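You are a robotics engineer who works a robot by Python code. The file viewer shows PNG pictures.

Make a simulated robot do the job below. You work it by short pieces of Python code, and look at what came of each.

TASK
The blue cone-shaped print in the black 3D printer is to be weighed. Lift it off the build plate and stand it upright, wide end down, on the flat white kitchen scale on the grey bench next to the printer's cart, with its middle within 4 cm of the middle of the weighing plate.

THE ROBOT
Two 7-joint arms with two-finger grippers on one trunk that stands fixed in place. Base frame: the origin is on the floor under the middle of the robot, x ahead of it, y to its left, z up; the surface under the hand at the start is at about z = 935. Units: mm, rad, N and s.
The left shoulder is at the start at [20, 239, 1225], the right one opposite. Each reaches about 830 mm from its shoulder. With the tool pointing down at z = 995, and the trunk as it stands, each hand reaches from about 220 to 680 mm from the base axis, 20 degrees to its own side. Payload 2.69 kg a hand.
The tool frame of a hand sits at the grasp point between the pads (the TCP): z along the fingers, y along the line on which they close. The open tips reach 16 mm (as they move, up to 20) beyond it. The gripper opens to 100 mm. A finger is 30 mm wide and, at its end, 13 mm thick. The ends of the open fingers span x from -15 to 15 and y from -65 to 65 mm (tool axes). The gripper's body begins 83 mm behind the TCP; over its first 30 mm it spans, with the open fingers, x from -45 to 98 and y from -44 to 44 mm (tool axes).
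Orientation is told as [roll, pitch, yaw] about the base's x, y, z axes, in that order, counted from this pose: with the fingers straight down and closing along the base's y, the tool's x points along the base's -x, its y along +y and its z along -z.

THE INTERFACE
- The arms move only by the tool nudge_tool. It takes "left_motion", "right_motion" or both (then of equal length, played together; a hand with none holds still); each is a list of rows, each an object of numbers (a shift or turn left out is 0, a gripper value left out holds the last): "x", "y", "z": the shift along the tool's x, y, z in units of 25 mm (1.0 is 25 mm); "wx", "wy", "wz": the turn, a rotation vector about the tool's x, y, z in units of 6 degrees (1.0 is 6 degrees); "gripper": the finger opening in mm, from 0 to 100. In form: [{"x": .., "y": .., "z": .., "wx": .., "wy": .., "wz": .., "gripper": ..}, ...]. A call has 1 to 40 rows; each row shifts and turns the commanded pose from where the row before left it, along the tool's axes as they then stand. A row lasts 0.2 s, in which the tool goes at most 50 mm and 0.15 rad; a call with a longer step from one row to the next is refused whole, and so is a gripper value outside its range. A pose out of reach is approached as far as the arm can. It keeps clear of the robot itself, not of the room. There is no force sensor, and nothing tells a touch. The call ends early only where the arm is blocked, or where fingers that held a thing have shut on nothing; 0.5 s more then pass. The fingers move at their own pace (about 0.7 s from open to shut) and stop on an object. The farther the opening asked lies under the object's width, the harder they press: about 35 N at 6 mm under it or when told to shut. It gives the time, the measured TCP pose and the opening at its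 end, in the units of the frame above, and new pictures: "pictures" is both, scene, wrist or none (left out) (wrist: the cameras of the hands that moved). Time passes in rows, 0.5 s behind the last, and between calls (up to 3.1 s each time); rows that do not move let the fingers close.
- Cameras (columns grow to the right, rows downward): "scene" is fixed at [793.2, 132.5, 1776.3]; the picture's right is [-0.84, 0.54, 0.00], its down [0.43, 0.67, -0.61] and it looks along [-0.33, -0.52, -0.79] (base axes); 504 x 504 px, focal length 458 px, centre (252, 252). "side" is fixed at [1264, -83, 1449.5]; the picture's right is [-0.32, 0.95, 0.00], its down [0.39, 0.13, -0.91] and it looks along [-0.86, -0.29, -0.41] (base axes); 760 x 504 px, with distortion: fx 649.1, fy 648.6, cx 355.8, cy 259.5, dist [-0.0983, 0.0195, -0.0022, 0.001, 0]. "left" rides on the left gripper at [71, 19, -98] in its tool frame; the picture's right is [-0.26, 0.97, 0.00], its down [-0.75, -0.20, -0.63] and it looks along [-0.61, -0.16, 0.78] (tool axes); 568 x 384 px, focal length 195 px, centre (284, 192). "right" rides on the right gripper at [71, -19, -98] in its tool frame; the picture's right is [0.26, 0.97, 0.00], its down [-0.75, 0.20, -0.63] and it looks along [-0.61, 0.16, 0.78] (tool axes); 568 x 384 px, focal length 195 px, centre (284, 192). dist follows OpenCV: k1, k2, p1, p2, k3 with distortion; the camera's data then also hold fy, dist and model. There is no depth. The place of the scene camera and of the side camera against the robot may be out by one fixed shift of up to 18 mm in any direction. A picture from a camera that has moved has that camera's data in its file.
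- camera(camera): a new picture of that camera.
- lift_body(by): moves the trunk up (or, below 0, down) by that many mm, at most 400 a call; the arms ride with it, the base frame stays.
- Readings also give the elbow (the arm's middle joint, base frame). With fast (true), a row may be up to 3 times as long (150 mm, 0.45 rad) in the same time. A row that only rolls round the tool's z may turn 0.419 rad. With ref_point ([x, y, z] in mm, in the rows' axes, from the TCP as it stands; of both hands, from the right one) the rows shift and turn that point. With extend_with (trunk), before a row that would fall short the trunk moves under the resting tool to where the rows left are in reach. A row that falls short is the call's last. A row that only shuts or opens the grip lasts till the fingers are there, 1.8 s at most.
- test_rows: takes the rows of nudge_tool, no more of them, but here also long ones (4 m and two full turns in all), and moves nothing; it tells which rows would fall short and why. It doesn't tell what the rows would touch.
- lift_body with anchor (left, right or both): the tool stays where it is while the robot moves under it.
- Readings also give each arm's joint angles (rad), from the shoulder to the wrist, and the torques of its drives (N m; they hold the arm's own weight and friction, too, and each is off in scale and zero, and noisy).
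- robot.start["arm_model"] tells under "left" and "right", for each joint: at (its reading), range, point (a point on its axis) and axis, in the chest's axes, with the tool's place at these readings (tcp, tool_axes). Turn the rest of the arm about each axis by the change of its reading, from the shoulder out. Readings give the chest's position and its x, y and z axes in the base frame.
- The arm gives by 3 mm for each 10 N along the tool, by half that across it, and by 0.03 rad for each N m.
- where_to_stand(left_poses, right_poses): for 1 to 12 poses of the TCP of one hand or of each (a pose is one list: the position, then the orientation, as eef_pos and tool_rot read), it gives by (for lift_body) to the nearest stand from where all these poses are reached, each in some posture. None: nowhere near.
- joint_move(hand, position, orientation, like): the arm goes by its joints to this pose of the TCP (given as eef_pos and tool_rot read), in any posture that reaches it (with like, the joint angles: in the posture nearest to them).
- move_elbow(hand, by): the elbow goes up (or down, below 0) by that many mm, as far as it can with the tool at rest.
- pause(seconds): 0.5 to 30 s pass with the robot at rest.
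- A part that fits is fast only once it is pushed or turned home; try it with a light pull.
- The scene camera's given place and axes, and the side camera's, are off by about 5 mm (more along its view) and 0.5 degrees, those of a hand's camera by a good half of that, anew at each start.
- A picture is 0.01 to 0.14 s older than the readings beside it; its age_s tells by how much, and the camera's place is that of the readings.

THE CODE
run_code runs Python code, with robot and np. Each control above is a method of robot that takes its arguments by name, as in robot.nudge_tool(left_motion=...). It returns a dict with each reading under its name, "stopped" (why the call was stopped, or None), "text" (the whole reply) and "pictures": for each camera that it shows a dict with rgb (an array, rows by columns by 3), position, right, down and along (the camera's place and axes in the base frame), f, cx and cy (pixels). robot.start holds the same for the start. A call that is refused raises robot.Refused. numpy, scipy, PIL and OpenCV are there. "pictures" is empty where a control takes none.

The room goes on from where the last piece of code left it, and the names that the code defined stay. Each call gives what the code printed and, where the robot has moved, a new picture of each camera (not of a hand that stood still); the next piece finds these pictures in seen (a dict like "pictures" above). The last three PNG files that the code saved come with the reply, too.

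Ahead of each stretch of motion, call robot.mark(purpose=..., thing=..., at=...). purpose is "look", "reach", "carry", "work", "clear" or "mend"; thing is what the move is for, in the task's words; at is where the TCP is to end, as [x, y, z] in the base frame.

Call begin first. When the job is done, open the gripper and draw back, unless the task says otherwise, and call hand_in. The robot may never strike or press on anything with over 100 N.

Request:
begin()

```text
The code runs in /workdir/runs/start0.
clock: 0.0
left_eef_pos: [432.0, -0.7, 1293.1]
left_tool_rot: [0.004, 0.001, 0.001]
left_gripper_width: 99.7
left_joint angles: [2.765, -0.173, 0.581, 1.272, -0.08, -1.45, 0.607]
left_joint torques: [11.43, 6.33, 0.65, -6.24, -0.03, 0.04, 0.03]
left_elbow: [159.7, 167.4, 1510.2]
right_eef_pos: [411.5, -430.4, 1291.4]
right_tool_rot: [0.005, 0.001, 0.0]
right_gripper_width: 99.9
right_joint angles: [2.918, 0.171, -0.412, 1.48, -0.056, -1.375, -0.429]
right_joint torques: [8.54, -3.86, 0.31, -4.44, -0.07, 0.09, -0.06]
right_elbow: [116.6, -305.4, 1525.9]
trunk travel left (down, up): [-452.0, 238.0]
chest position: [21.7, 0.1, 1224.6]
chest axes: [[0.9999, -0.0004, -0.0172], [0.0004, 1.0, 0.0001], [0.0172, -0.0001, 0.9999]]
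at 0 s; pictures: scene, right, left, side
```

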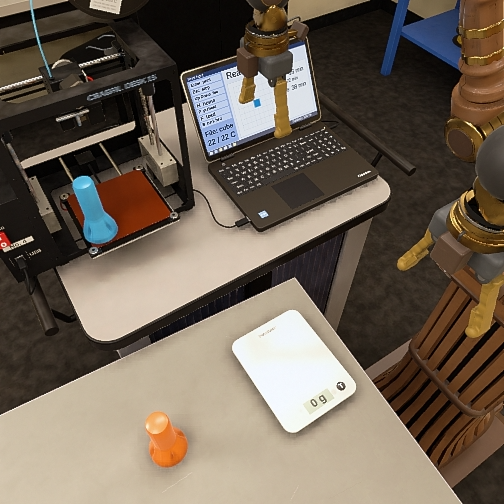

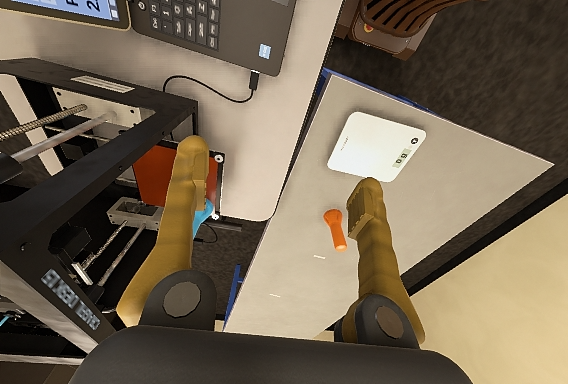

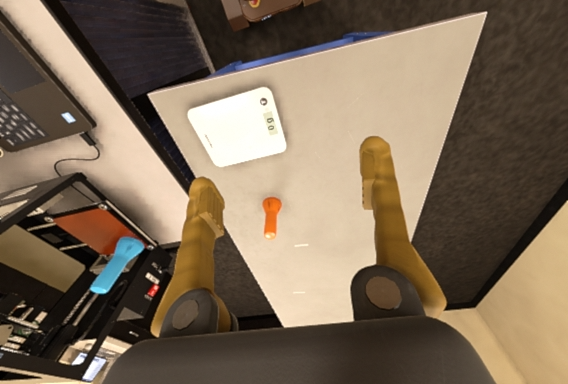

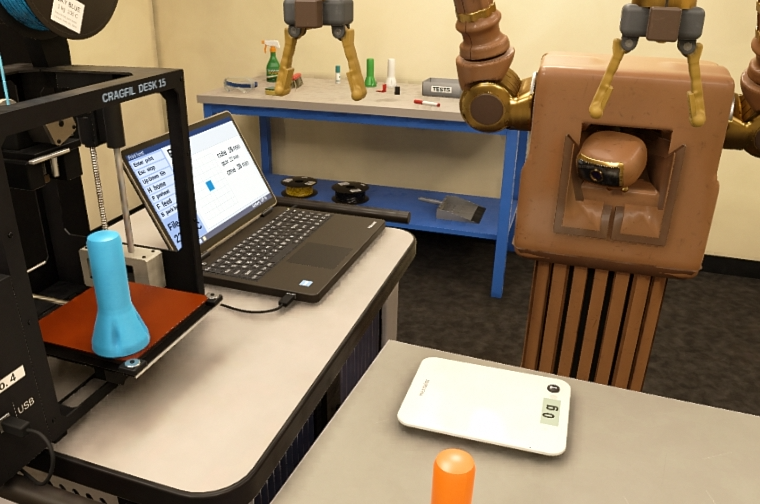

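```python
from PIL import Image
import cv2
S=robot.start
print(S.keys())
P=S['pictures']
for k,v in P.items():
    print(k,{a:b for a,b in v.items() if a!='rgb'})
print(S['arm_model'])
def up(img,box,s,name):
    im=Image.fromarray(img).crop(box); im=im.resize((im.width*s,im.height*s),Image.BICUBIC); im.save(name)
up(P['scene']['rgb'],(0,0,260,340),4,'a.png')
up(P['side']['rgb'],(0,0,300,504),3,'b.png')
up(P['left']['rgb'],(0,130,250,384),4,'c.png')
```

```text
dict_keys(['stopped', 'text', 'clock', 'left_eef_pos', 'left_tool_rot', 'left_gripper_width', 'left_joint angles', 'left_joint torques', 'left_elbow', 'right_eef_pos', 'right_tool_rot', 'right_gripper_width', 'right_joint angles', 'right_joint torques', 'right_elbow', 'trunk travel left (down, up)', 'chest position', 'chest axes', 'pictures', 'arm_model'])
scene {'position': array([ 793.2,  132.5, 1776.3]), 'right': array([-0.8422,  0.5392,  0.    ]), 'down': array([ 0.4263,  0.6659, -0.6122]), 'along': array([-0.3301, -0.5156, -0.7907]), 'f': 458.3, 'cx': 252.0, 'cy': 252.0, 'age_s': 0.02}
right {'position': array([ 341.6, -449.2, 1388.9]), 'right': array([-0.256 ,  0.9666,  0.0038]), 'down': array([0.7523, 0.1968, 0.6288]), 'along': array([ 0.6071,  0.1638, -0.7776]), 'f': 195.1, 'cx': 284.0, 'cy': 192.0, 'age_s': 0.034}
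left {'position': array([ 361.9,   17.2, 1392.8]), 'right': array([0.258 , 0.9661, 0.0031]), 'down': array([ 0.7509, -0.2026,  0.6287]), 'along': array([ 0.608 , -0.1598, -0.7777]), 'f': 195.1, 'cx': 284.0, 'cy': 192.0, 'age_s': 0.015}
side {'position': array([1264. ,  -83. , 1449.5]), 'right': array([-0.3201,  0.9474,  0.    ]), 'down': array([ 0.3885,  0.1312, -0.9121]), 'along': array([-0.8641, -0.2919, -0.41  ]), 'f': 649.1, 'cx': 355.8, 'cy': 259.5, 'fy': 648.6, 'dist': array([-0.0983,  0.0195, -0.0022,  0.001 ,  0.    ]), 'model': 'radial', 'age_s': 0.038}
{'left': {'at': [2.76495, -0.17261, 0.58032, 1.272, -0.08029, -1.45037, 0.60772], 'range': [[-1.15192, 2.96706], [-0.40143, 2.56563], [-2.56563, 2.56563], [0.03491, 2.51327], [-2.86234, 2.86234], [-2.00713, 2.00713], [-3.00197, 3.00197]], 'point': [[-1.1, 169.9, 0.4], [-1.1, 238.9, 0.4], [32.4, 222.3, 89.6], [132.8, 167.5, 286.4], [214.0, 113.4, 306.9], [379.6, -1.3, 287.9], [381.5, -1.2, 232.9]], 'axis': [[0.0, -1.0, 0.0001], [-0.9361, 0.0, 0.3517], [-0.3465, 0.1717, -0.9222], [0.5638, 0.8238, -0.0584], [-0.8185, 0.5668, 0.0939], [-0.5709, -0.8208, -0.0214], [-0.0339, -0.0025, 0.9994]], 'slides': [False, False, False, False, False, False, False], 'tcp': [386.6, -0.8, 83.0], 'tool_axes': [[-0.9994, 0.0003, -0.0339], [0.0002, 1.0, 0.0025], [0.0339, 0.0025, -0.9994]]}, 'right': {'at': [2.91871, 0.17104, -0.41172, 1.48021, -0.0555, -1.3748, -0.42935], 'range': [[-1.15192, 2.96706], [-0.40143, 2.56563], [-2.56563, 2.56563], [0.03491, 2.51327], [-2.86234, 2.86234], [-2.00713, 2.00713], [-3.00197, 3.00197]], 'point': [[-1.1, -169.7, 0.4], [-1.1, -238.7, 0.4], [18.3, -255.2, 93.7], [89.9, -305.3, 303.9], [178.9, -348.1, 317.3], [360.6, -430.7, 283.8], [362.5, -430.5, 228.8]], 'axis': [[0.0, -1.0, 0.0001], [0.9789, 0.0,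 -0.2042], [0.2012, -0.1702, 0.9647], [0.4236, 0.9031, 0.071], [0.8978, -0.4081, -0.1654], [-0.4162, -0.9091, -0.0164], [0.0338, 0.0025, -0.9994]], 'slides': [False, False, False, False, False, False, False], 'tcp': [367.6, -430.2, 78.9], 'tool_axes': [[-0.9994, 0.0003, -0.0338], [0.0002, 1.0, 0.0025], [0.0338, 0.0025, -0.9994]]}}
at 0 s; pictures: a.png, b.png, c.png
```

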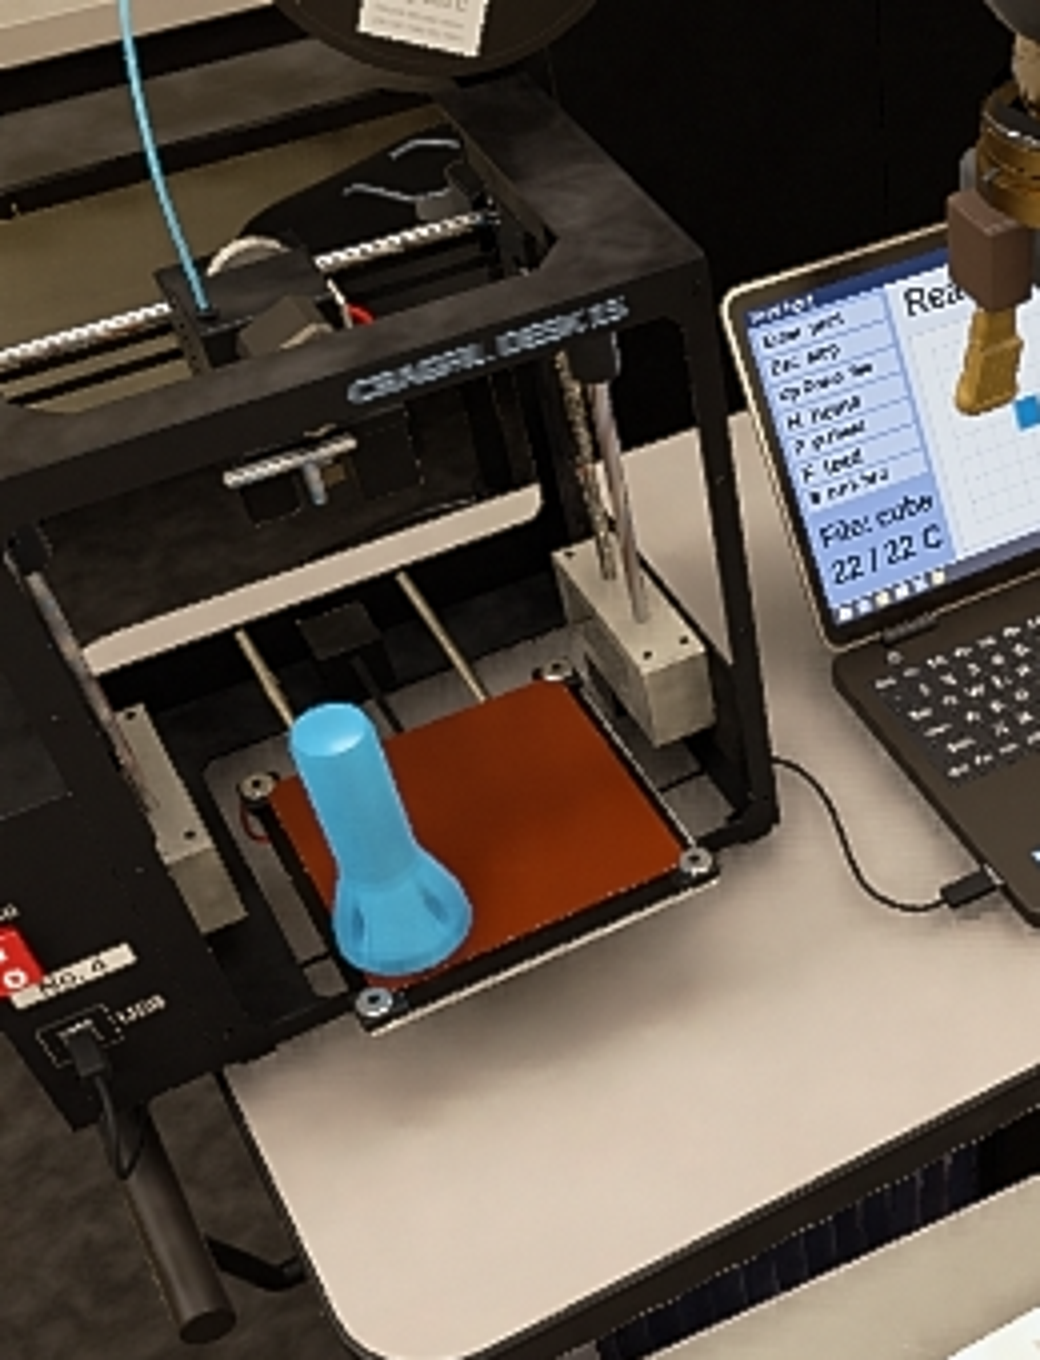

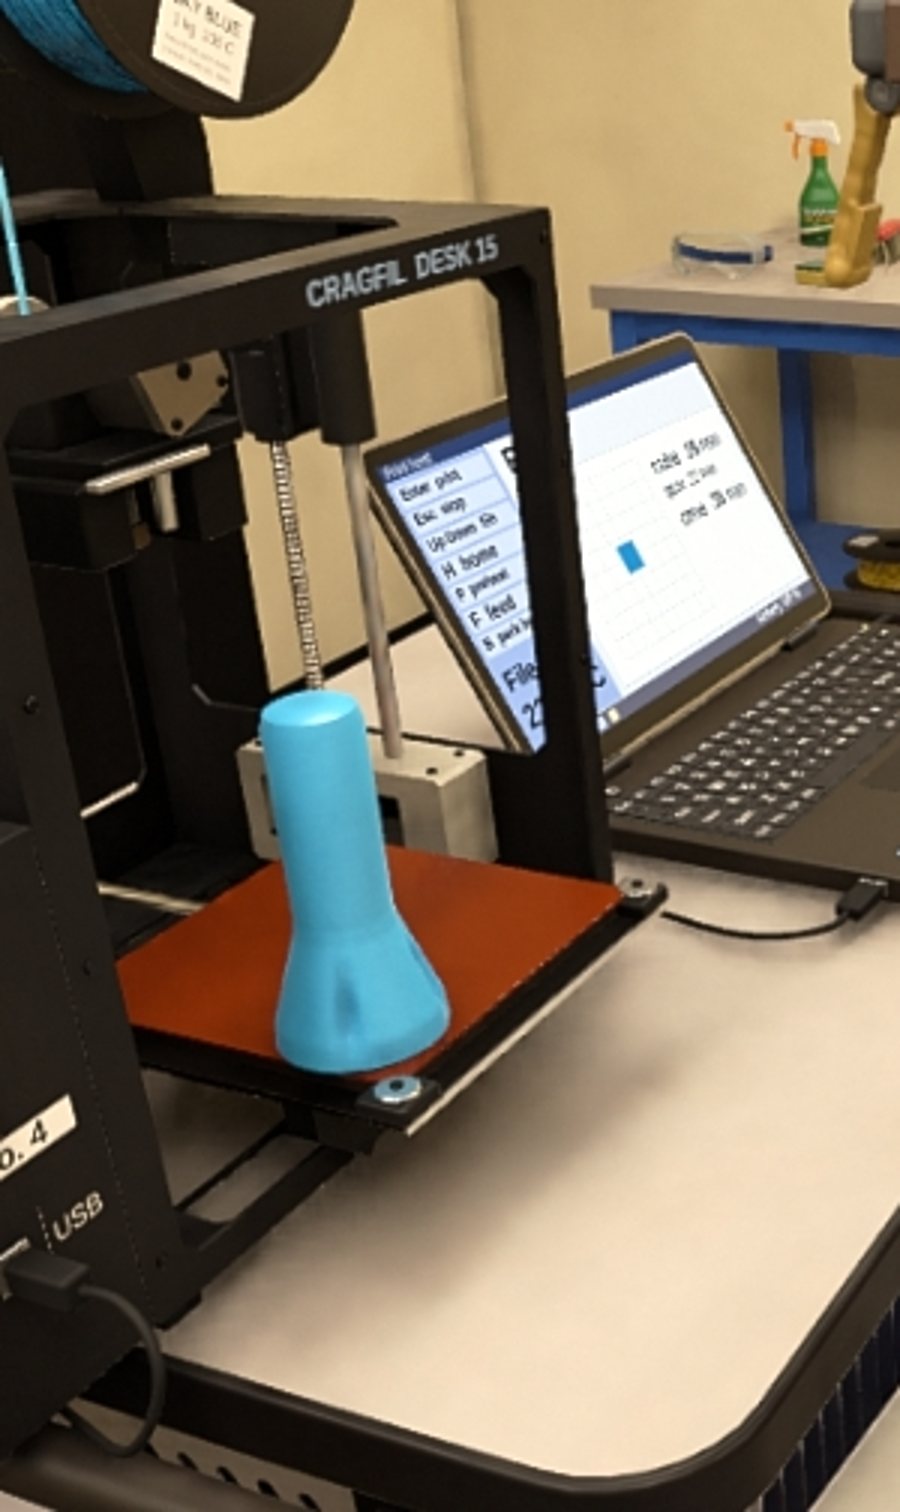

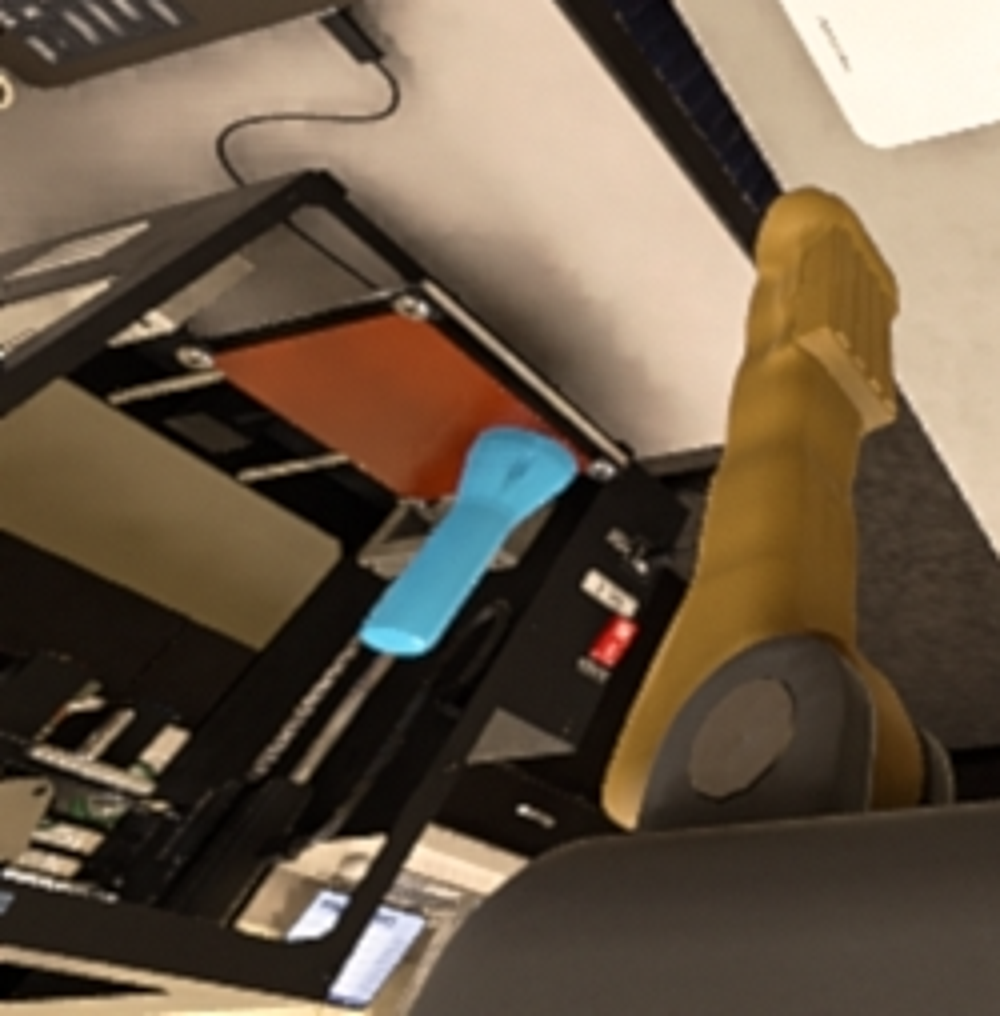

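```python
def ray(c,u,v):
    if 'dist' in c:
        K=np.array([[c['f'],0,c['cx']],[0,c['fy'],c['cy']],[0,0,1]])
        x,y=cv2.undistortPoints(np.array([[[u,v]]],float),K,np.array(c['dist']))[0,0]
    else:
        x,y=(u-c['cx'])/c['f'],(v-c['cy'])/c['f']
    d=c['along']+x*c['right']+y*c['down']
    return np.array(c['position']),d/np.linalg.norm(d)
def proj(c,p):
    d=np.array(p,float)-c['position']
    x,y=d@c['right']/(d@c['along']),d@c['down']/(d@c['along'])
    if 'dist' in c:
        k1,k2,p1,p2,k3=c['dist']; r2=x*x+y*y; s=1+k1*r2+k2*r2**2+k3*r2**3
        x,y=x*s+2*p1*x*y+p2*(r2+2*x*x), y*s+p1*(r2+2*y*y)+2*p2*x*y
        return np.array([c['cx']+c['f']*x,c['cy']+c['fy']*y])
    return np.array([c['cx']+c['f']*x,c['cy']+c['f']*y])
def tri(obs,Pp=None):
    Pp=Pp or P
    A=np.zeros((3,3));b=np.zeros(3)
    for k,(u,v) in obs.items():
        o,d=ray(Pp[k],u,v);M=np.eye(3)-np.outer(d,d);A+=M;b+=M@o
    p=np.linalg.solve(A,b)
    return p.round(1),{k:(proj(Pp[k],p)-np.array(uv)).round(1) for k,uv in obs.items()}
def onz(c,u,v,z):
    o,d=ray(c,u,v);return (o+d*(z-o[2])/d[2]).round(1)
print('cone top',tri({'scene':(330/4,730/4),'side':(310/3,710/3),'left':(397/4,130+639/4)}))
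print('screw front-left',tri({'scene':(374/4,1000/4),'side':(398/3,1088/3),'left':(601/4,130+468/4)}))
print('screw front-right',tri({'scene':(696/4,859/4),'side':(639/3,887/3),'left':(411/4,130+307/4),'right':(219,158)}))
print('screw back-right',tri({'scene':(556/4,668/4),'left':(195/4,130+357/4)}))
print('top corner right',tri({'scene':(706/4,256/4),'side':(549/3,209/3)}))
up(P['right']['rgb'],(0,30,300,384),4,'a.png')
up(P['scene']['rgb'],(130,260,400,504),4,'b.png')
up(P['side']['rgb'],(360,320,620,504),4,'c.png')
```

```text
cone top (array([ 723.1, -565.4, 1172.6]), {'scene': array([0.5, 2.9]), 'side': array([1.2, 4.1]), 'left': array([-4.9,  3.4])})
screw front-left (array([ 754.4, -526.9, 1031.6]), {'scene': array([1.4, 2.1]), 'side': array([1.3, 4.2]), 'left': array([-3.2,  2.2])})
screw front-right (array([ 571.3, -526.6, 1030.6]), {'scene': array([1. , 2.1]), 'side': array([0.5, 3. ]), 'left': array([-4.6,  0.9]), 'right': array([0. , 1.4])})
screw back-right (array([ 574.6, -714.4, 1024.9]), {'scene': array([-0.3,  3.1]), 'left': array([-4.1,  0.8])})
top corner right (array([ 490.1, -592.5, 1329.4]), {'scene': array([0.3, 0.5]), 'side': array([-0.5, -0.6])})
at 0 s; pictures: a.png, b.png, c.png
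```

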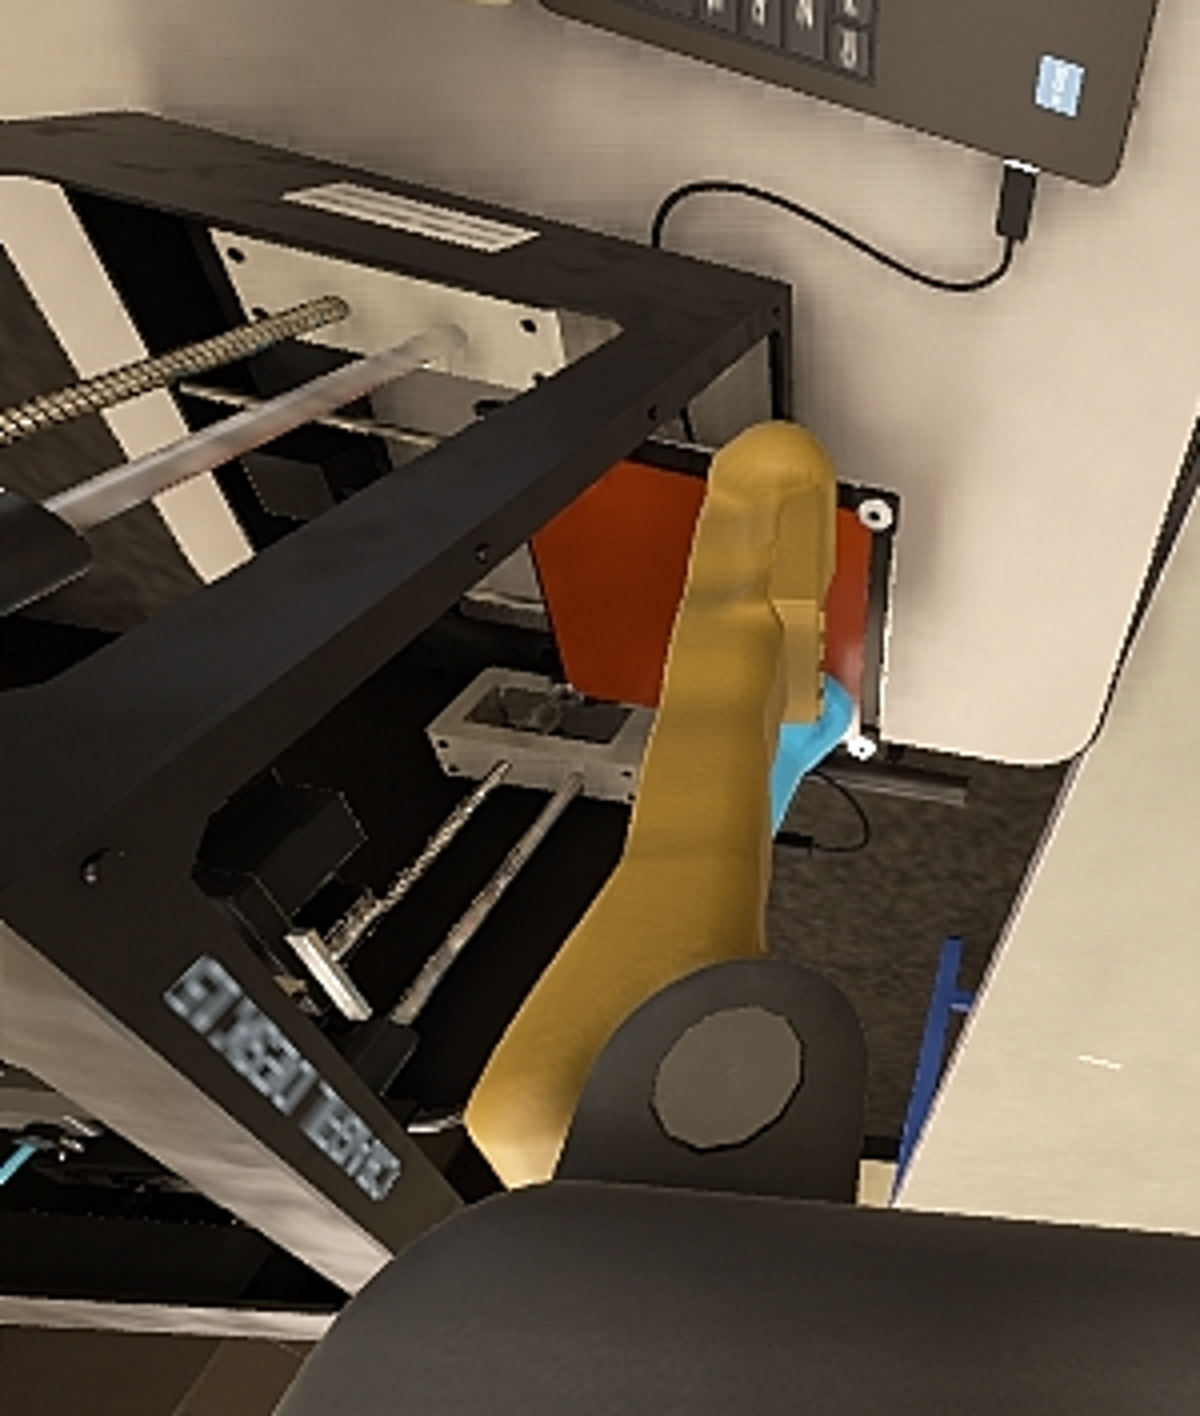

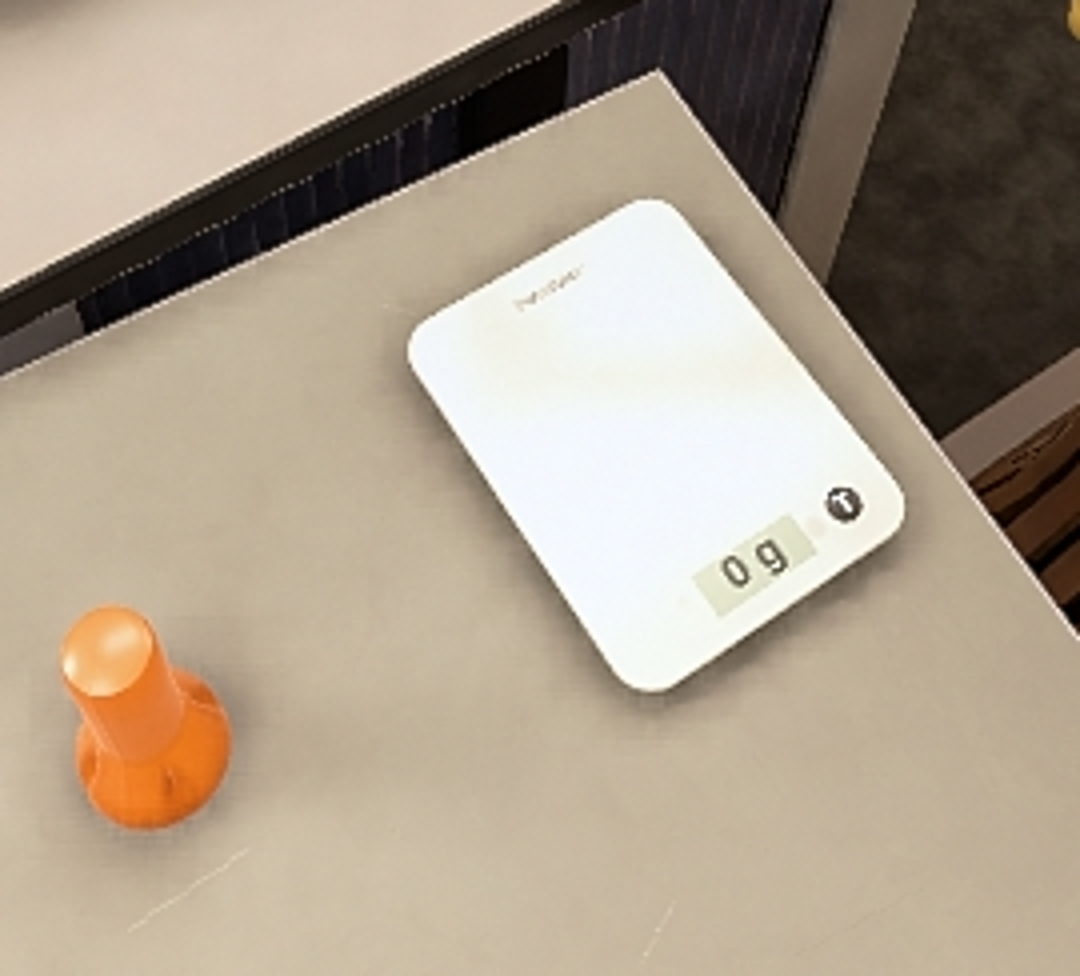

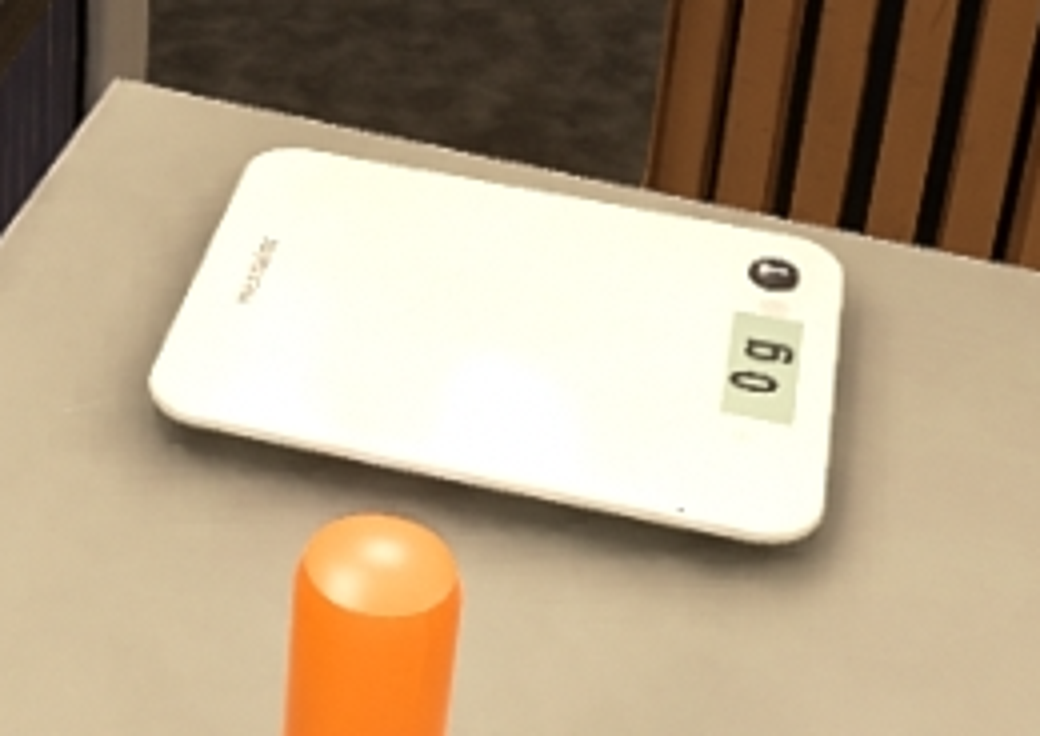

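```python
up(P['right']['rgb'],(290,50,450,280),6,'a.png')
up(P['left']['rgb'],(130,60,330,270),6,'b.png')
im=Image.new('RGB',(1500,1300))
im.paste(Image.fromarray(P['side']['rgb']).crop((250,0,390,130)).resize((700,650),Image.BICUBIC),(0,0))
im.paste(Image.fromarray(P['side']['rgb']).crop((570,10,730,140)).resize((800,650),Image.BICUBIC),(700,0))
im.paste(Image.fromarray(P['scene']['rgb']).crop((200,20,340,150)).resize((700,650),Image.BICUBIC),(0,650))
im.paste(Image.fromarray(P['scene']['rgb']).crop((380,215,504,345)).resize((620,650),Image.BICUBIC),(700,650))
im.save('c.png')
```

```text
at 0 s; pictures: a.png, b.png, c.png
```

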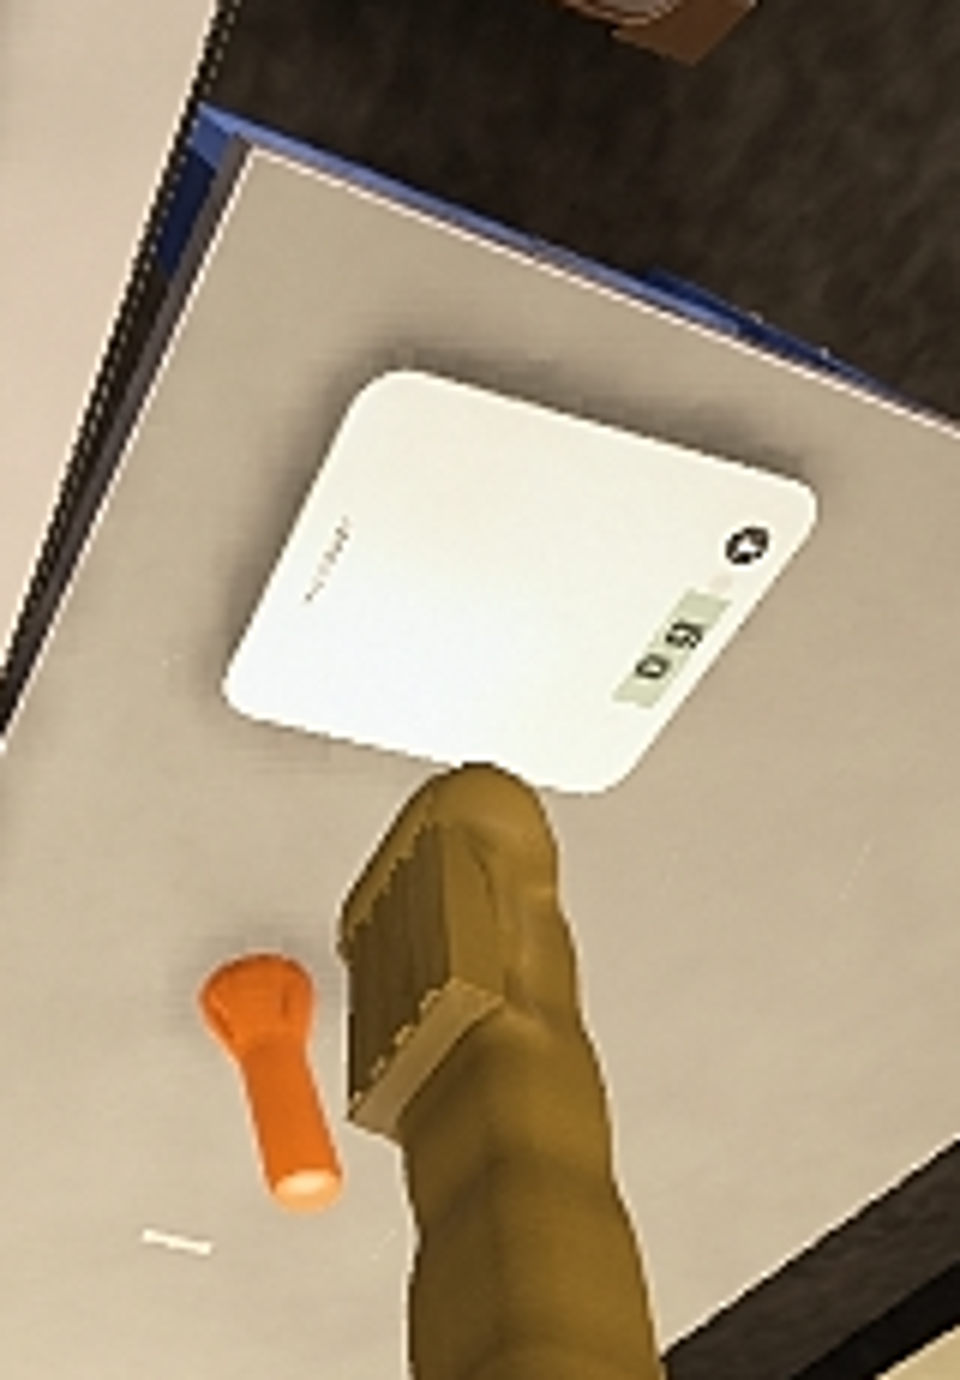

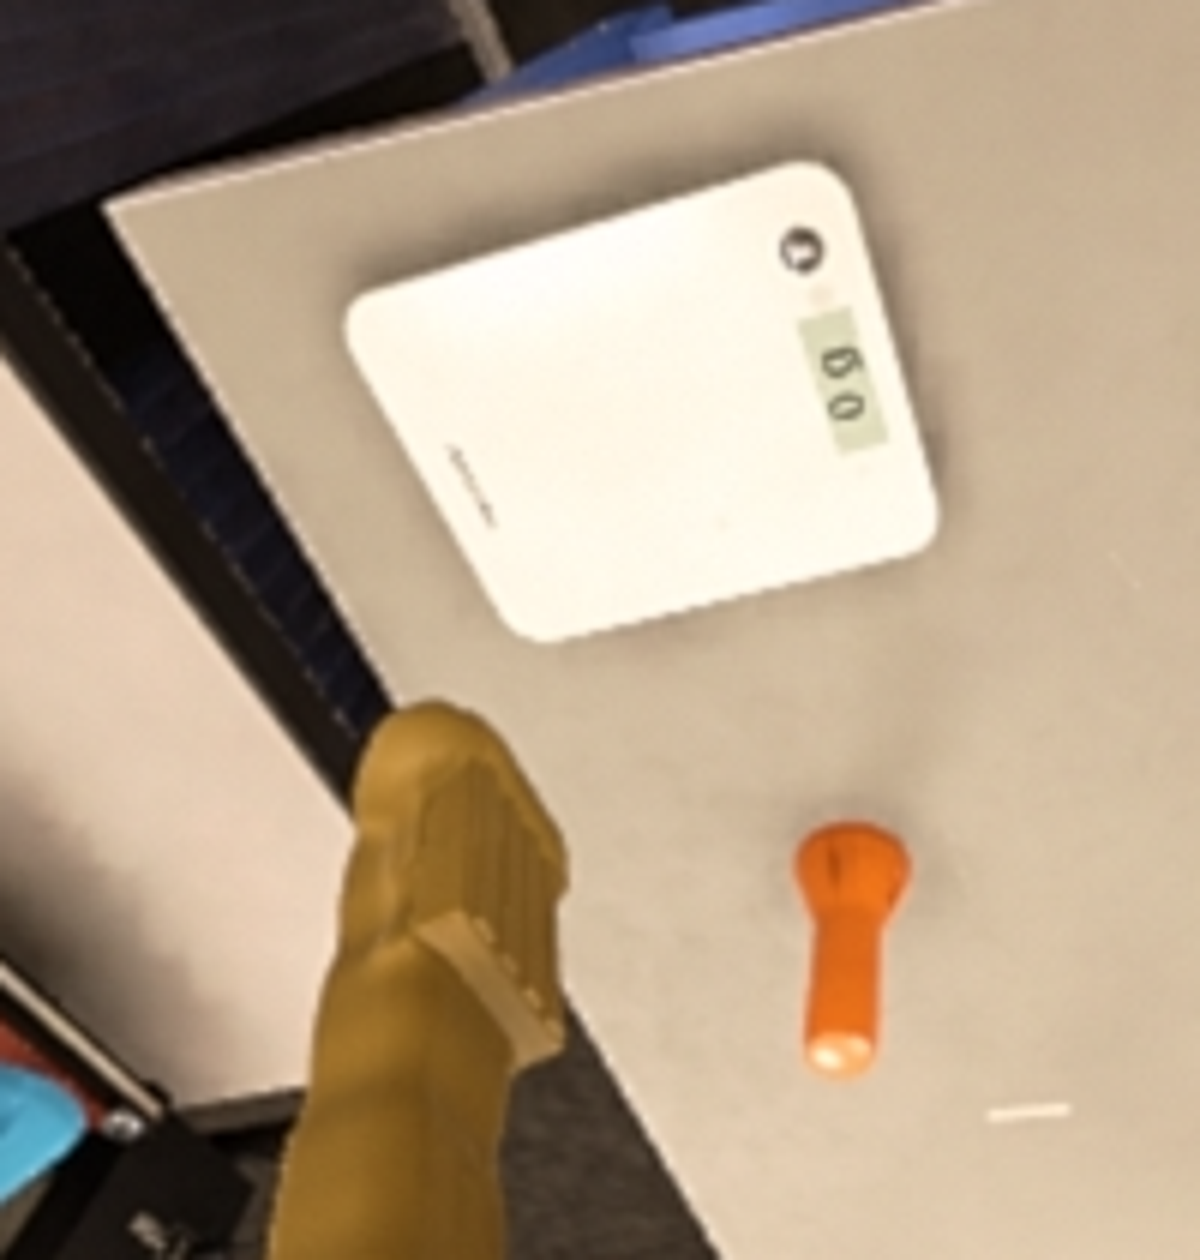

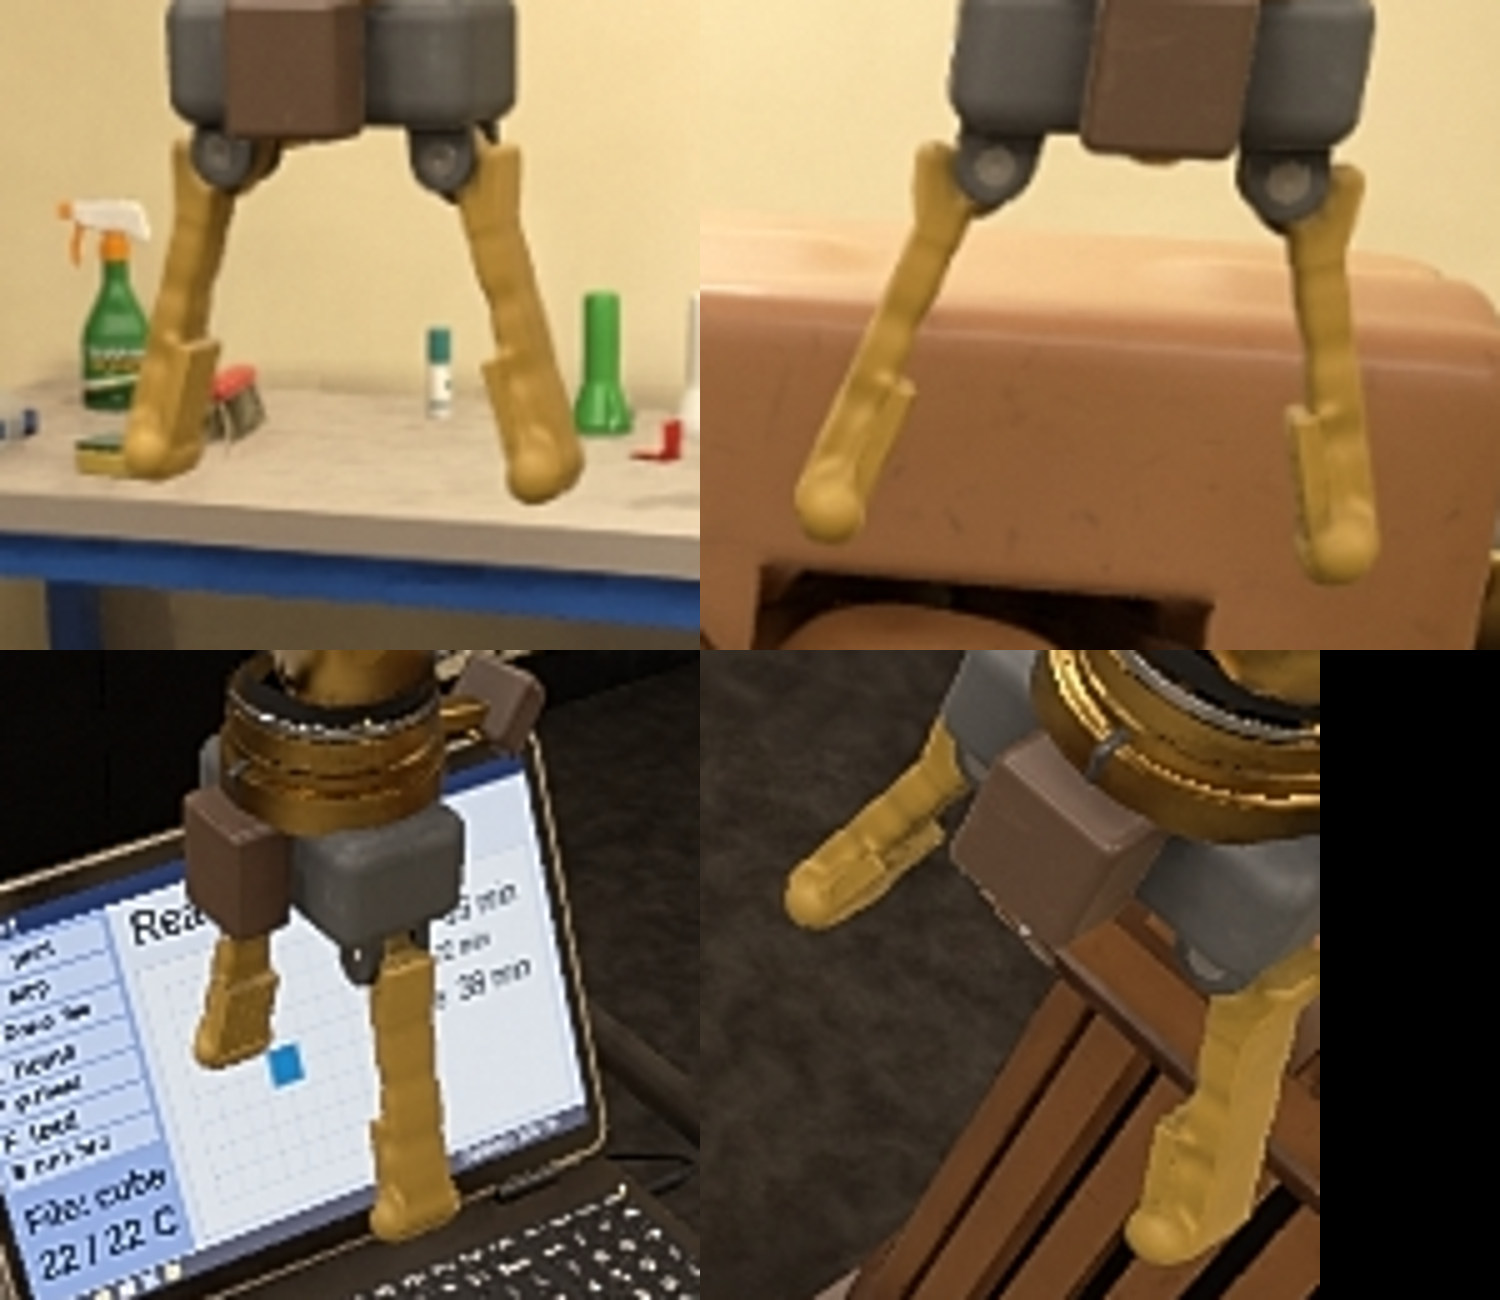

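```python
from scipy.optimize import least_squares
from scipy.spatial.transform import Rotation as Rot
R0=np.diag([-1.,1,-1])
def Rof(rpy): return Rot.from_euler('xyz',rpy).as_matrix()@R0
def rpyof(R): return Rot.from_matrix(R@R0.T).as_euler('xyz')
pts={
'conetop':{'scene':(330/4,730/4),'side':(310/3,710/3),'left':(397/4,130+639/4)},
'sFL':{'scene':(374/4,1000/4),'side':(398/3,1088/3),'left':(601/4,130+468/4),'right':(861/4,30+747/4)},
'sFR':{'scene':(696/4,859/4),'side':(639/3,887/3),'left':(411/4,130+307/4),'right':(875/4,30+514/4)},
'sBR':{'scene':(556/4,668/4),'left':(195/4,130+357/4)},
'topR':{'scene':(706/4,256/4),'side':(549/3,209/3)},
'T':{'scene':(130+844/4,260+503/4),'side':(360+773/4,320+273/4),'left':(130+802/6,60+249/6),'right':(290+747/6,50+546/6)},
'bench':{'scene':(130+659/4,260+70/4),'side':(360+117/4,320+79/4),'left':(130+105/6,60+208/6),'right':(290+252/6,50+149/6)},
'orange':{'scene':(130+107/4,260+650/4),'side':(360+380/4,320+564/4),'left':(130+840/6,60+1055/6),'right':(290+305/6,50+1189/6)},
'zero':{'scene':(130+736/4,260+571/4),'side':(360+753/4,320+381/4),'left':(130+846/6,60+406/6),'right':(290+651/6,50+667/6)},
'logo':{'scene':(130+549/4,260+287/4),'side':(360+258/4,320+270/4),'left':(130+472/6,60+486/6),'right':(290+328/6,50+559/6)},
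'sticker':{'scene':(263.5,214.5),'side':(306,283.5),'left':(68.5,117.5),'right':(1060/4,30+86/4)},
}
tips=[('right',-1,'side',(250+147/5,455/5)),('right',1,'side',(250+532/5,476/5)),
('left',-1,'side',(570+130/5,10+512/5)),('left',1,'side',(570+638/5,10+553/5)),
('right',-1,'scene',(200+213/5,20+398/5)),('right',1,'scene',(200+392/5,20+570/5)),
('left',-1,'scene',(380+109/5,215+253/5)),('left',1,'scene',(380+455/5,215+586/5))]
cams=['scene','side','left','right']
def adj(c,dp,dr):
    c=dict(c);Rm=Rot.from_rotvec(dr).as_matrix()
    c['position']=c['position']+dp
    for k in('right','down','along'):c[k]=Rm@c[k]
    return c
names=list(pts)
def unpack(x):
    sh=x[24:27]
    C={k:adj(P[k],x[6*i:6*i+3]+(sh if i<2 else 0),x[6*i+3:6*i+6]) for i,k in enumerate(cams)}
    return C,x[27:30],dict(zip(names,x[30:].reshape(-1,3)))
def res(x):
    C,tp,X=unpack(x);r=[]
    for n in names:
        for k,uv in pts[n].items(): r+=list((proj(C[k],X[n])-uv)/0.5)
    for h,s,k,uv in tips:
        p=np.array(S[h+'_eef_pos'])+Rof(S[h+'_tool_rot'])@(tp*[1,s,1])
        r+=list((proj(C[k],p)-uv)/0.7)
    for i in range(4):
        r+=list(x[6*i:6*i+3]/(5 if i<2 else 2.5));r+=list(x[6*i+3:6*i+6]/(0.008 if i<2 else 0.005))
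    r+=list(x[24:27]/10); r+=list((tp-[-10,58,9])/3)
    r.append((X['bench'][2]-935)/4)
    return np.array(r)
x0=np.r_[np.zeros(27),[-10,58,9],np.concatenate([tri(pts[n])[0] for n in names])]
sol=least_squares(res,x0,x_scale='jac')
C,tp,X=unpack(sol.x)
np.set_printoptions(suppress=True,precision=3,linewidth=150)
print(sol.cost,sol.x[:24].reshape(4,6),sol.x[24:30])
for n in names: print(n,X[n].round(1),{k:(proj(C[k],X[n])-uv).round(1) for k,uv in pts[n].items()})
```

```text
77.3475160749717 [[-0.249 -1.132  2.584 -0.002  0.004  0.004]
 [ 1.537  1.911 -3.945 -0.003  0.009  0.008]
 [-2.045  1.131  5.019 -0.01  -0.002 -0.001]
 [ 1.178 -0.624  4.442 -0.002 -0.005  0.001]] [  5.154   3.113  -5.444 -10.748  57.664   0.196]
conetop [ 727.  -570.1 1172.7] {'scene': array([-0.1,  0.5]), 'side': array([-0.1, -0.2]), 'left': array([-0.3, -0.1])}
sFL [ 758.5 -530.4 1031.8] {'scene': array([0.6, 0.3]), 'side': array([-0.1,  0. ]), 'left': array([0. , 0.3]), 'right': array([-0.4,  0.3])}
sFR [ 575.5 -530.1 1032.3] {'scene': array([0.3, 0.4]), 'side': array([ 0., -0.]), 'left': array([-0.1,  0.1]), 'right': array([-0.3,  0.1])}
sBR [ 576.7 -717.  1031. ] {'scene': array([-0. ,  0.1]), 'left': array([-0.1,  0. ])}
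topR [ 494.3 -597.3 1327.2] {'scene': array([0.1, 0.2]), 'side': array([-0.1, -0.1])}
T [466.8 -62.  911.5] {'scene': array([-0.5, -0.1]), 'side': array([ 0.1, -0.1]), 'left': array([ 0.3, -0.1]), 'right': array([ 0. , -0.3])}
bench [ 385.3 -327.1  896. ] {'scene': array([-0.3, -0.4]), 'side': array([ 0. , -0.8]), 'left': array([-0.1,  0.3]), 'right': array([0.6, 0.4])}
orange [ 799.  -144.4 1031.9] {'scene': array([-0.4, -0.2]), 'side': array([ 0.1, -0. ]), 'left': array([ 0.2, -0.1]), 'right': array([ 0.2, -0.4])}
zero [530.9 -64.1 910. ] {'scene': array([-0.5, -0.2]), 'side': array([ 0.2, -0.1]), 'left': array([ 0.3, -0.2]), 'right': array([ 0.1, -0.3])}
logo [ 521.8 -235.7  910.8] {'scene': array([0.3, 0.1]), 'side': array([-0.2,  0. ]), 'left': array([ 0. , -0.3]), 'right': array([-0.1,  0.5])}
sticker [ 376.  -475.8  968.7] {'scene': array([-0.,  0.]), 'side': array([0.3, 0.2]), 'left': array([-0.1,  0.3]), 'right': array([-0.1, -0.1])}
at 0 s; pictures: none, as the robot has not moved
```

```python
res0=res
def res(x): return res0(x)[:-1]
sol=least_squares(res,x0,x_scale='jac')
C,tp,X=unpack(sol.x)
print(sol.cost,sol.x[:24].reshape(4,6),sol.x[24:30])
for n in names: print(n,X[n].round(1),{k:(proj(C[k],X[n])-uv).round(1) for k,uv in pts[n].items()})
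zs=np.mean([X[k][2] for k in('T','zero','logo')]);print('scale z',zs)
# scale outline
for k in ('scene','left'):
    im=P[k]['rgb'].astype(int); m=(im.min(2)>215).astype(np.uint8)
    n,lab=cv2.connectedComponents(m); u,v=proj(C[k],(X['zero']+X['logo'])/2)
    mm=(lab==lab[int(v),int(u)]).astype(np.uint8)
    cs=max(cv2.findContours(mm,cv2.RETR_EXTERNAL,cv2.CHAIN_APPROX_NONE)[0],key=len)[:,0]
    W=np.array([onz(C[k],a+.5,b+.5,zs)[:2] for a,b in cs],np.float32)
    print(k,cv2.minAreaRect(W))
# cone silhouette in side picture
im=P['side']['rgb'].astype(int)
m=((im[...,2]-im[...,0])>45)
for v in range(228,362,5):
    us=np.where(m[v,70:160])[0]
    if len(us)==0: continue
    a,b=us.min()+70,us.max()+71
    out=[]
    for u in (a,b):
        o,d=ray(C['side'],u,v+.5); t=((X['conetop'][:2]-o[:2])@d[:2])/(d[:2]@d[:2]); p=o+t*d
        out.append((round(np.linalg.norm(p[:2]-X['conetop'][:2]),1),round(p[2],1)))
    print(v,a,b,out)
def ony(c,u,v,y):
    o,d=ray(c,u,v);return (o+d*(y-o[1])/d[1]).round(1)
yf=X['topR'][1]
print('left post inner edge side',ony(C['side'],85/3,820/3,yf),ony(C['side'],170/3,1200/3,yf),ony(C['side'],5/3,450/3,yf))
print('left post inner edge scene',ony(C['scene'],240/4,1020/4,yf),ony(C['scene'],5/4,570/4,yf))
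print('top beam lower edge',ony(C['side'],300/3,317/3,yf),ony(C['side'],30/3,405/3,yf),ony(C['scene'],400/4,408/4,yf))
print('right post inner',ony(C['scene'],690/4,330/4,yf),ony(C['scene'],748/4,800/4,yf),ony(C['scene'],778/4,820/4,yf))
```

```text
10.812994848521063 [[ 0.178 -1.439  1.276  0.001  0.004  0.001]
 [ 2.086  1.981 -3.548 -0.002  0.003  0.007]
 [-2.697  1.116  0.961 -0.004 -0.002 -0.003]
 [ 0.317 -1.758 -0.657 -0.006 -0.003 -0.001]] [  9.055   2.171  -9.087 -12.607  57.896   8.625]
conetop [ 728.5 -573.5 1163.4] {'scene': array([-0.2,  0.2]), 'side': array([0.1, 0. ]), 'left': array([-0.2,  0. ])}
sFL [ 760.6 -533.8 1021.4] {'scene': array([0.4, 0.1]), 'side': array([-0. ,  0.1]), 'left': array([-0.1,  0.5]), 'right': array([-0.1,  0. ])}
sFR [ 576.4 -533.5 1021.1] {'scene': array([0.1, 0.2]), 'side': array([-0.1, -0.1]), 'left': array([-0.1,  0.2]), 'right': array([ 0.1, -0.1])}
sBR [ 576.8 -721.2 1019.1] {'scene': array([-0.,  0.]), 'left': array([-0.,  0.])}
topR [ 494.8 -599.9 1318.1] {'scene': array([0.1, 0.2]), 'side': array([-0.1, -0.1])}
T [467.6 -61.1 899. ] {'scene': array([-0.2,  0. ]), 'side': array([ 0.2, -0.1]), 'left': array([ 0., -0.]), 'right': array([-0.2, -0.2])}
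bench [ 383.9 -329.   880.3] {'scene': array([-0.2, -0.1]), 'side': array([-0.1, -0.1]), 'left': array([ 0.2, -0.2]), 'right': array([ 0.1, -0. ])}
orange [ 802.2 -144.9 1022.6] {'scene': array([-0.2, -0.2]), 'side': array([0., 0.]), 'left': array([-0. , -0.2]), 'right': array([ 0.3, -0. ])}
zero [532.4 -63.3 898. ] {'scene': array([-0.3, -0.1]), 'side': array([ 0.2, -0. ]), 'left': array([ 0. , -0.2]), 'right': array([-0.1, -0.1])}
logo [ 522.8 -236.4  898.4] {'scene': array([0.4, 0.1]), 'side': array([-0.2, -0. ]), 'left': array([-0. , -0.3]), 'right': array([-0.2,  0.6])}
sticker [ 374.6 -479.   955.6] {'scene': array([-0. , -0.2]), 'side': array([ 0.1, -0. ]), 'left': array([0.2, 0.1]), 'right': array([-0.1, -0.1])}
scale z 898.4813008743484
scene ((523.2467651367188, -145.9107666015625), (168.77609252929688, 219.1036834716797), 0.07905754446983337)
left ((522.9074096679688, -146.43246459960938), (168.24281311035156, 217.26290893554688), 0.1685267835855484)
233 90 118 [(np.float64(13.8), np.float64(1169.6)), (np.float64(16.5), np.float64(1164.9))]
238 87 121 [(np.float64(18.0), np.float64(1164.3)), (np.float64(19.0), np.float64(1158.3))]
243 87 122 [(np.float64(19.0), np.float64(1158.3)), (np.float64(19.2), np.float64(1152.0))]
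248 88 122 [(np.float64(18.9), np.float64(1152.1)), (np.float64(18.3), np.float64(1145.9))]
253 89 123 [(np.float64(18.8), np.float64(1145.8)), (np.float64(18.6), np.float64(1139.5))]
258 89 124 [(np.float64(19.7), np.float64(1139.7)), (np.float64(18.8), np.float64(1133.1))]
263 90 125 [(np.float64(19.6), np.float64(1133.4)), (np.float64(19.0), np.float64(1126.6))]
268 91 126 [(np.float64(19.5), np.float64(1127.0)), (np.float64(19.2), np.float64(1120.1))]
273 92 127 [(np.float64(19.5), np.float64(1120.6)), (np.float64(19.5), np.float64(1113.6))]
278 93 128 [(np.float64(19.4), np.float64(1114.2)), (np.float64(19.7), np.float64(1107.0))]
283 94 128 [(np.float64(19.3), np.float64(1107.6)), (np.float64(18.8), np.float64(1100.5))]
288 96 128 [(np.float64(18.1), np.float64(1100.9)), (np.float64(17.9), np.float64(1094.0))]
293 96 129 [(np.float64(19.1), np.float64(1094.5)), (np.float64(18.1), np.float64(1087.3))]
298 97 130 [(np.float64(19.1), np.float64(1087.8)), (np.float64(18.3), np.float64(1080.5))]
303 98 132 [(np.float64(19.0), np.float64(1081.1)), (np.float64(19.6), np.float64(1073.4))]
308 99 135 [(np.float64(18.9), np.float64(1074.4)), (np.float64(22.2), np.float64(1066.1))]
313 98 138 [(np.float64(21.1), np.float64(1068.1)), (np.float64(24.7), np.float64(1058.8))]
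318 97 141 [(np.float64(23.3), np.float64(1061.8)), (np.float64(27.3), np.float64(1051.3))]
323 96 144 [(np.float64(25.5), np.float64(1055.5)), (np.float64(29.9), np.float64(1043.9))]
328 95 147 [(np.float64(27.7), np.float64(1049.1)), (np.float64(32.5), np.float64(1036.3))]
333 94 148 [(np.float64(30.0), np.float64(1042.8)), (np.float64(32.7), np.float64(1029.1))]
338 93 149 [(np.float64(32.2), np.float64(1036.4)), (np.float64(33.0), np.float64(1021.9))]
343 93 148 [(np.float64(33.4), np.float64(1029.6)), (np.float64(30.8), np.float64(1015.0))]
348 94 143 [(np.float64(33.4), np.float64(1022.5)), (np.float64(23.8), np.float64(1009.0))]
353 97 133 [(np.float64(31.1), np.float64(1014.7)), (np.float64(10.9), np.float64(1004.3))]
left post inner edge side [ 820.5 -599.9 1153.7] [ 822.8 -599.9  993.3] [ 820.5 -599.9 1285.9]
left post inner edge scene [ 825.  -599.9  977. ] [ 822.7 -599.9 1280.5]
top beam lower edge [ 670.8 -599.9 1300.8] [ 806.9 -599.9 1297.5] [ 648.  -599.9 1294.2]
right post inner [ 508.  -599.9 1285.6] [ 515.  -599.9  976.9] [ 497.6 -599.9  949.9]
at 0 s; pictures: none, as the robot has not moved
```

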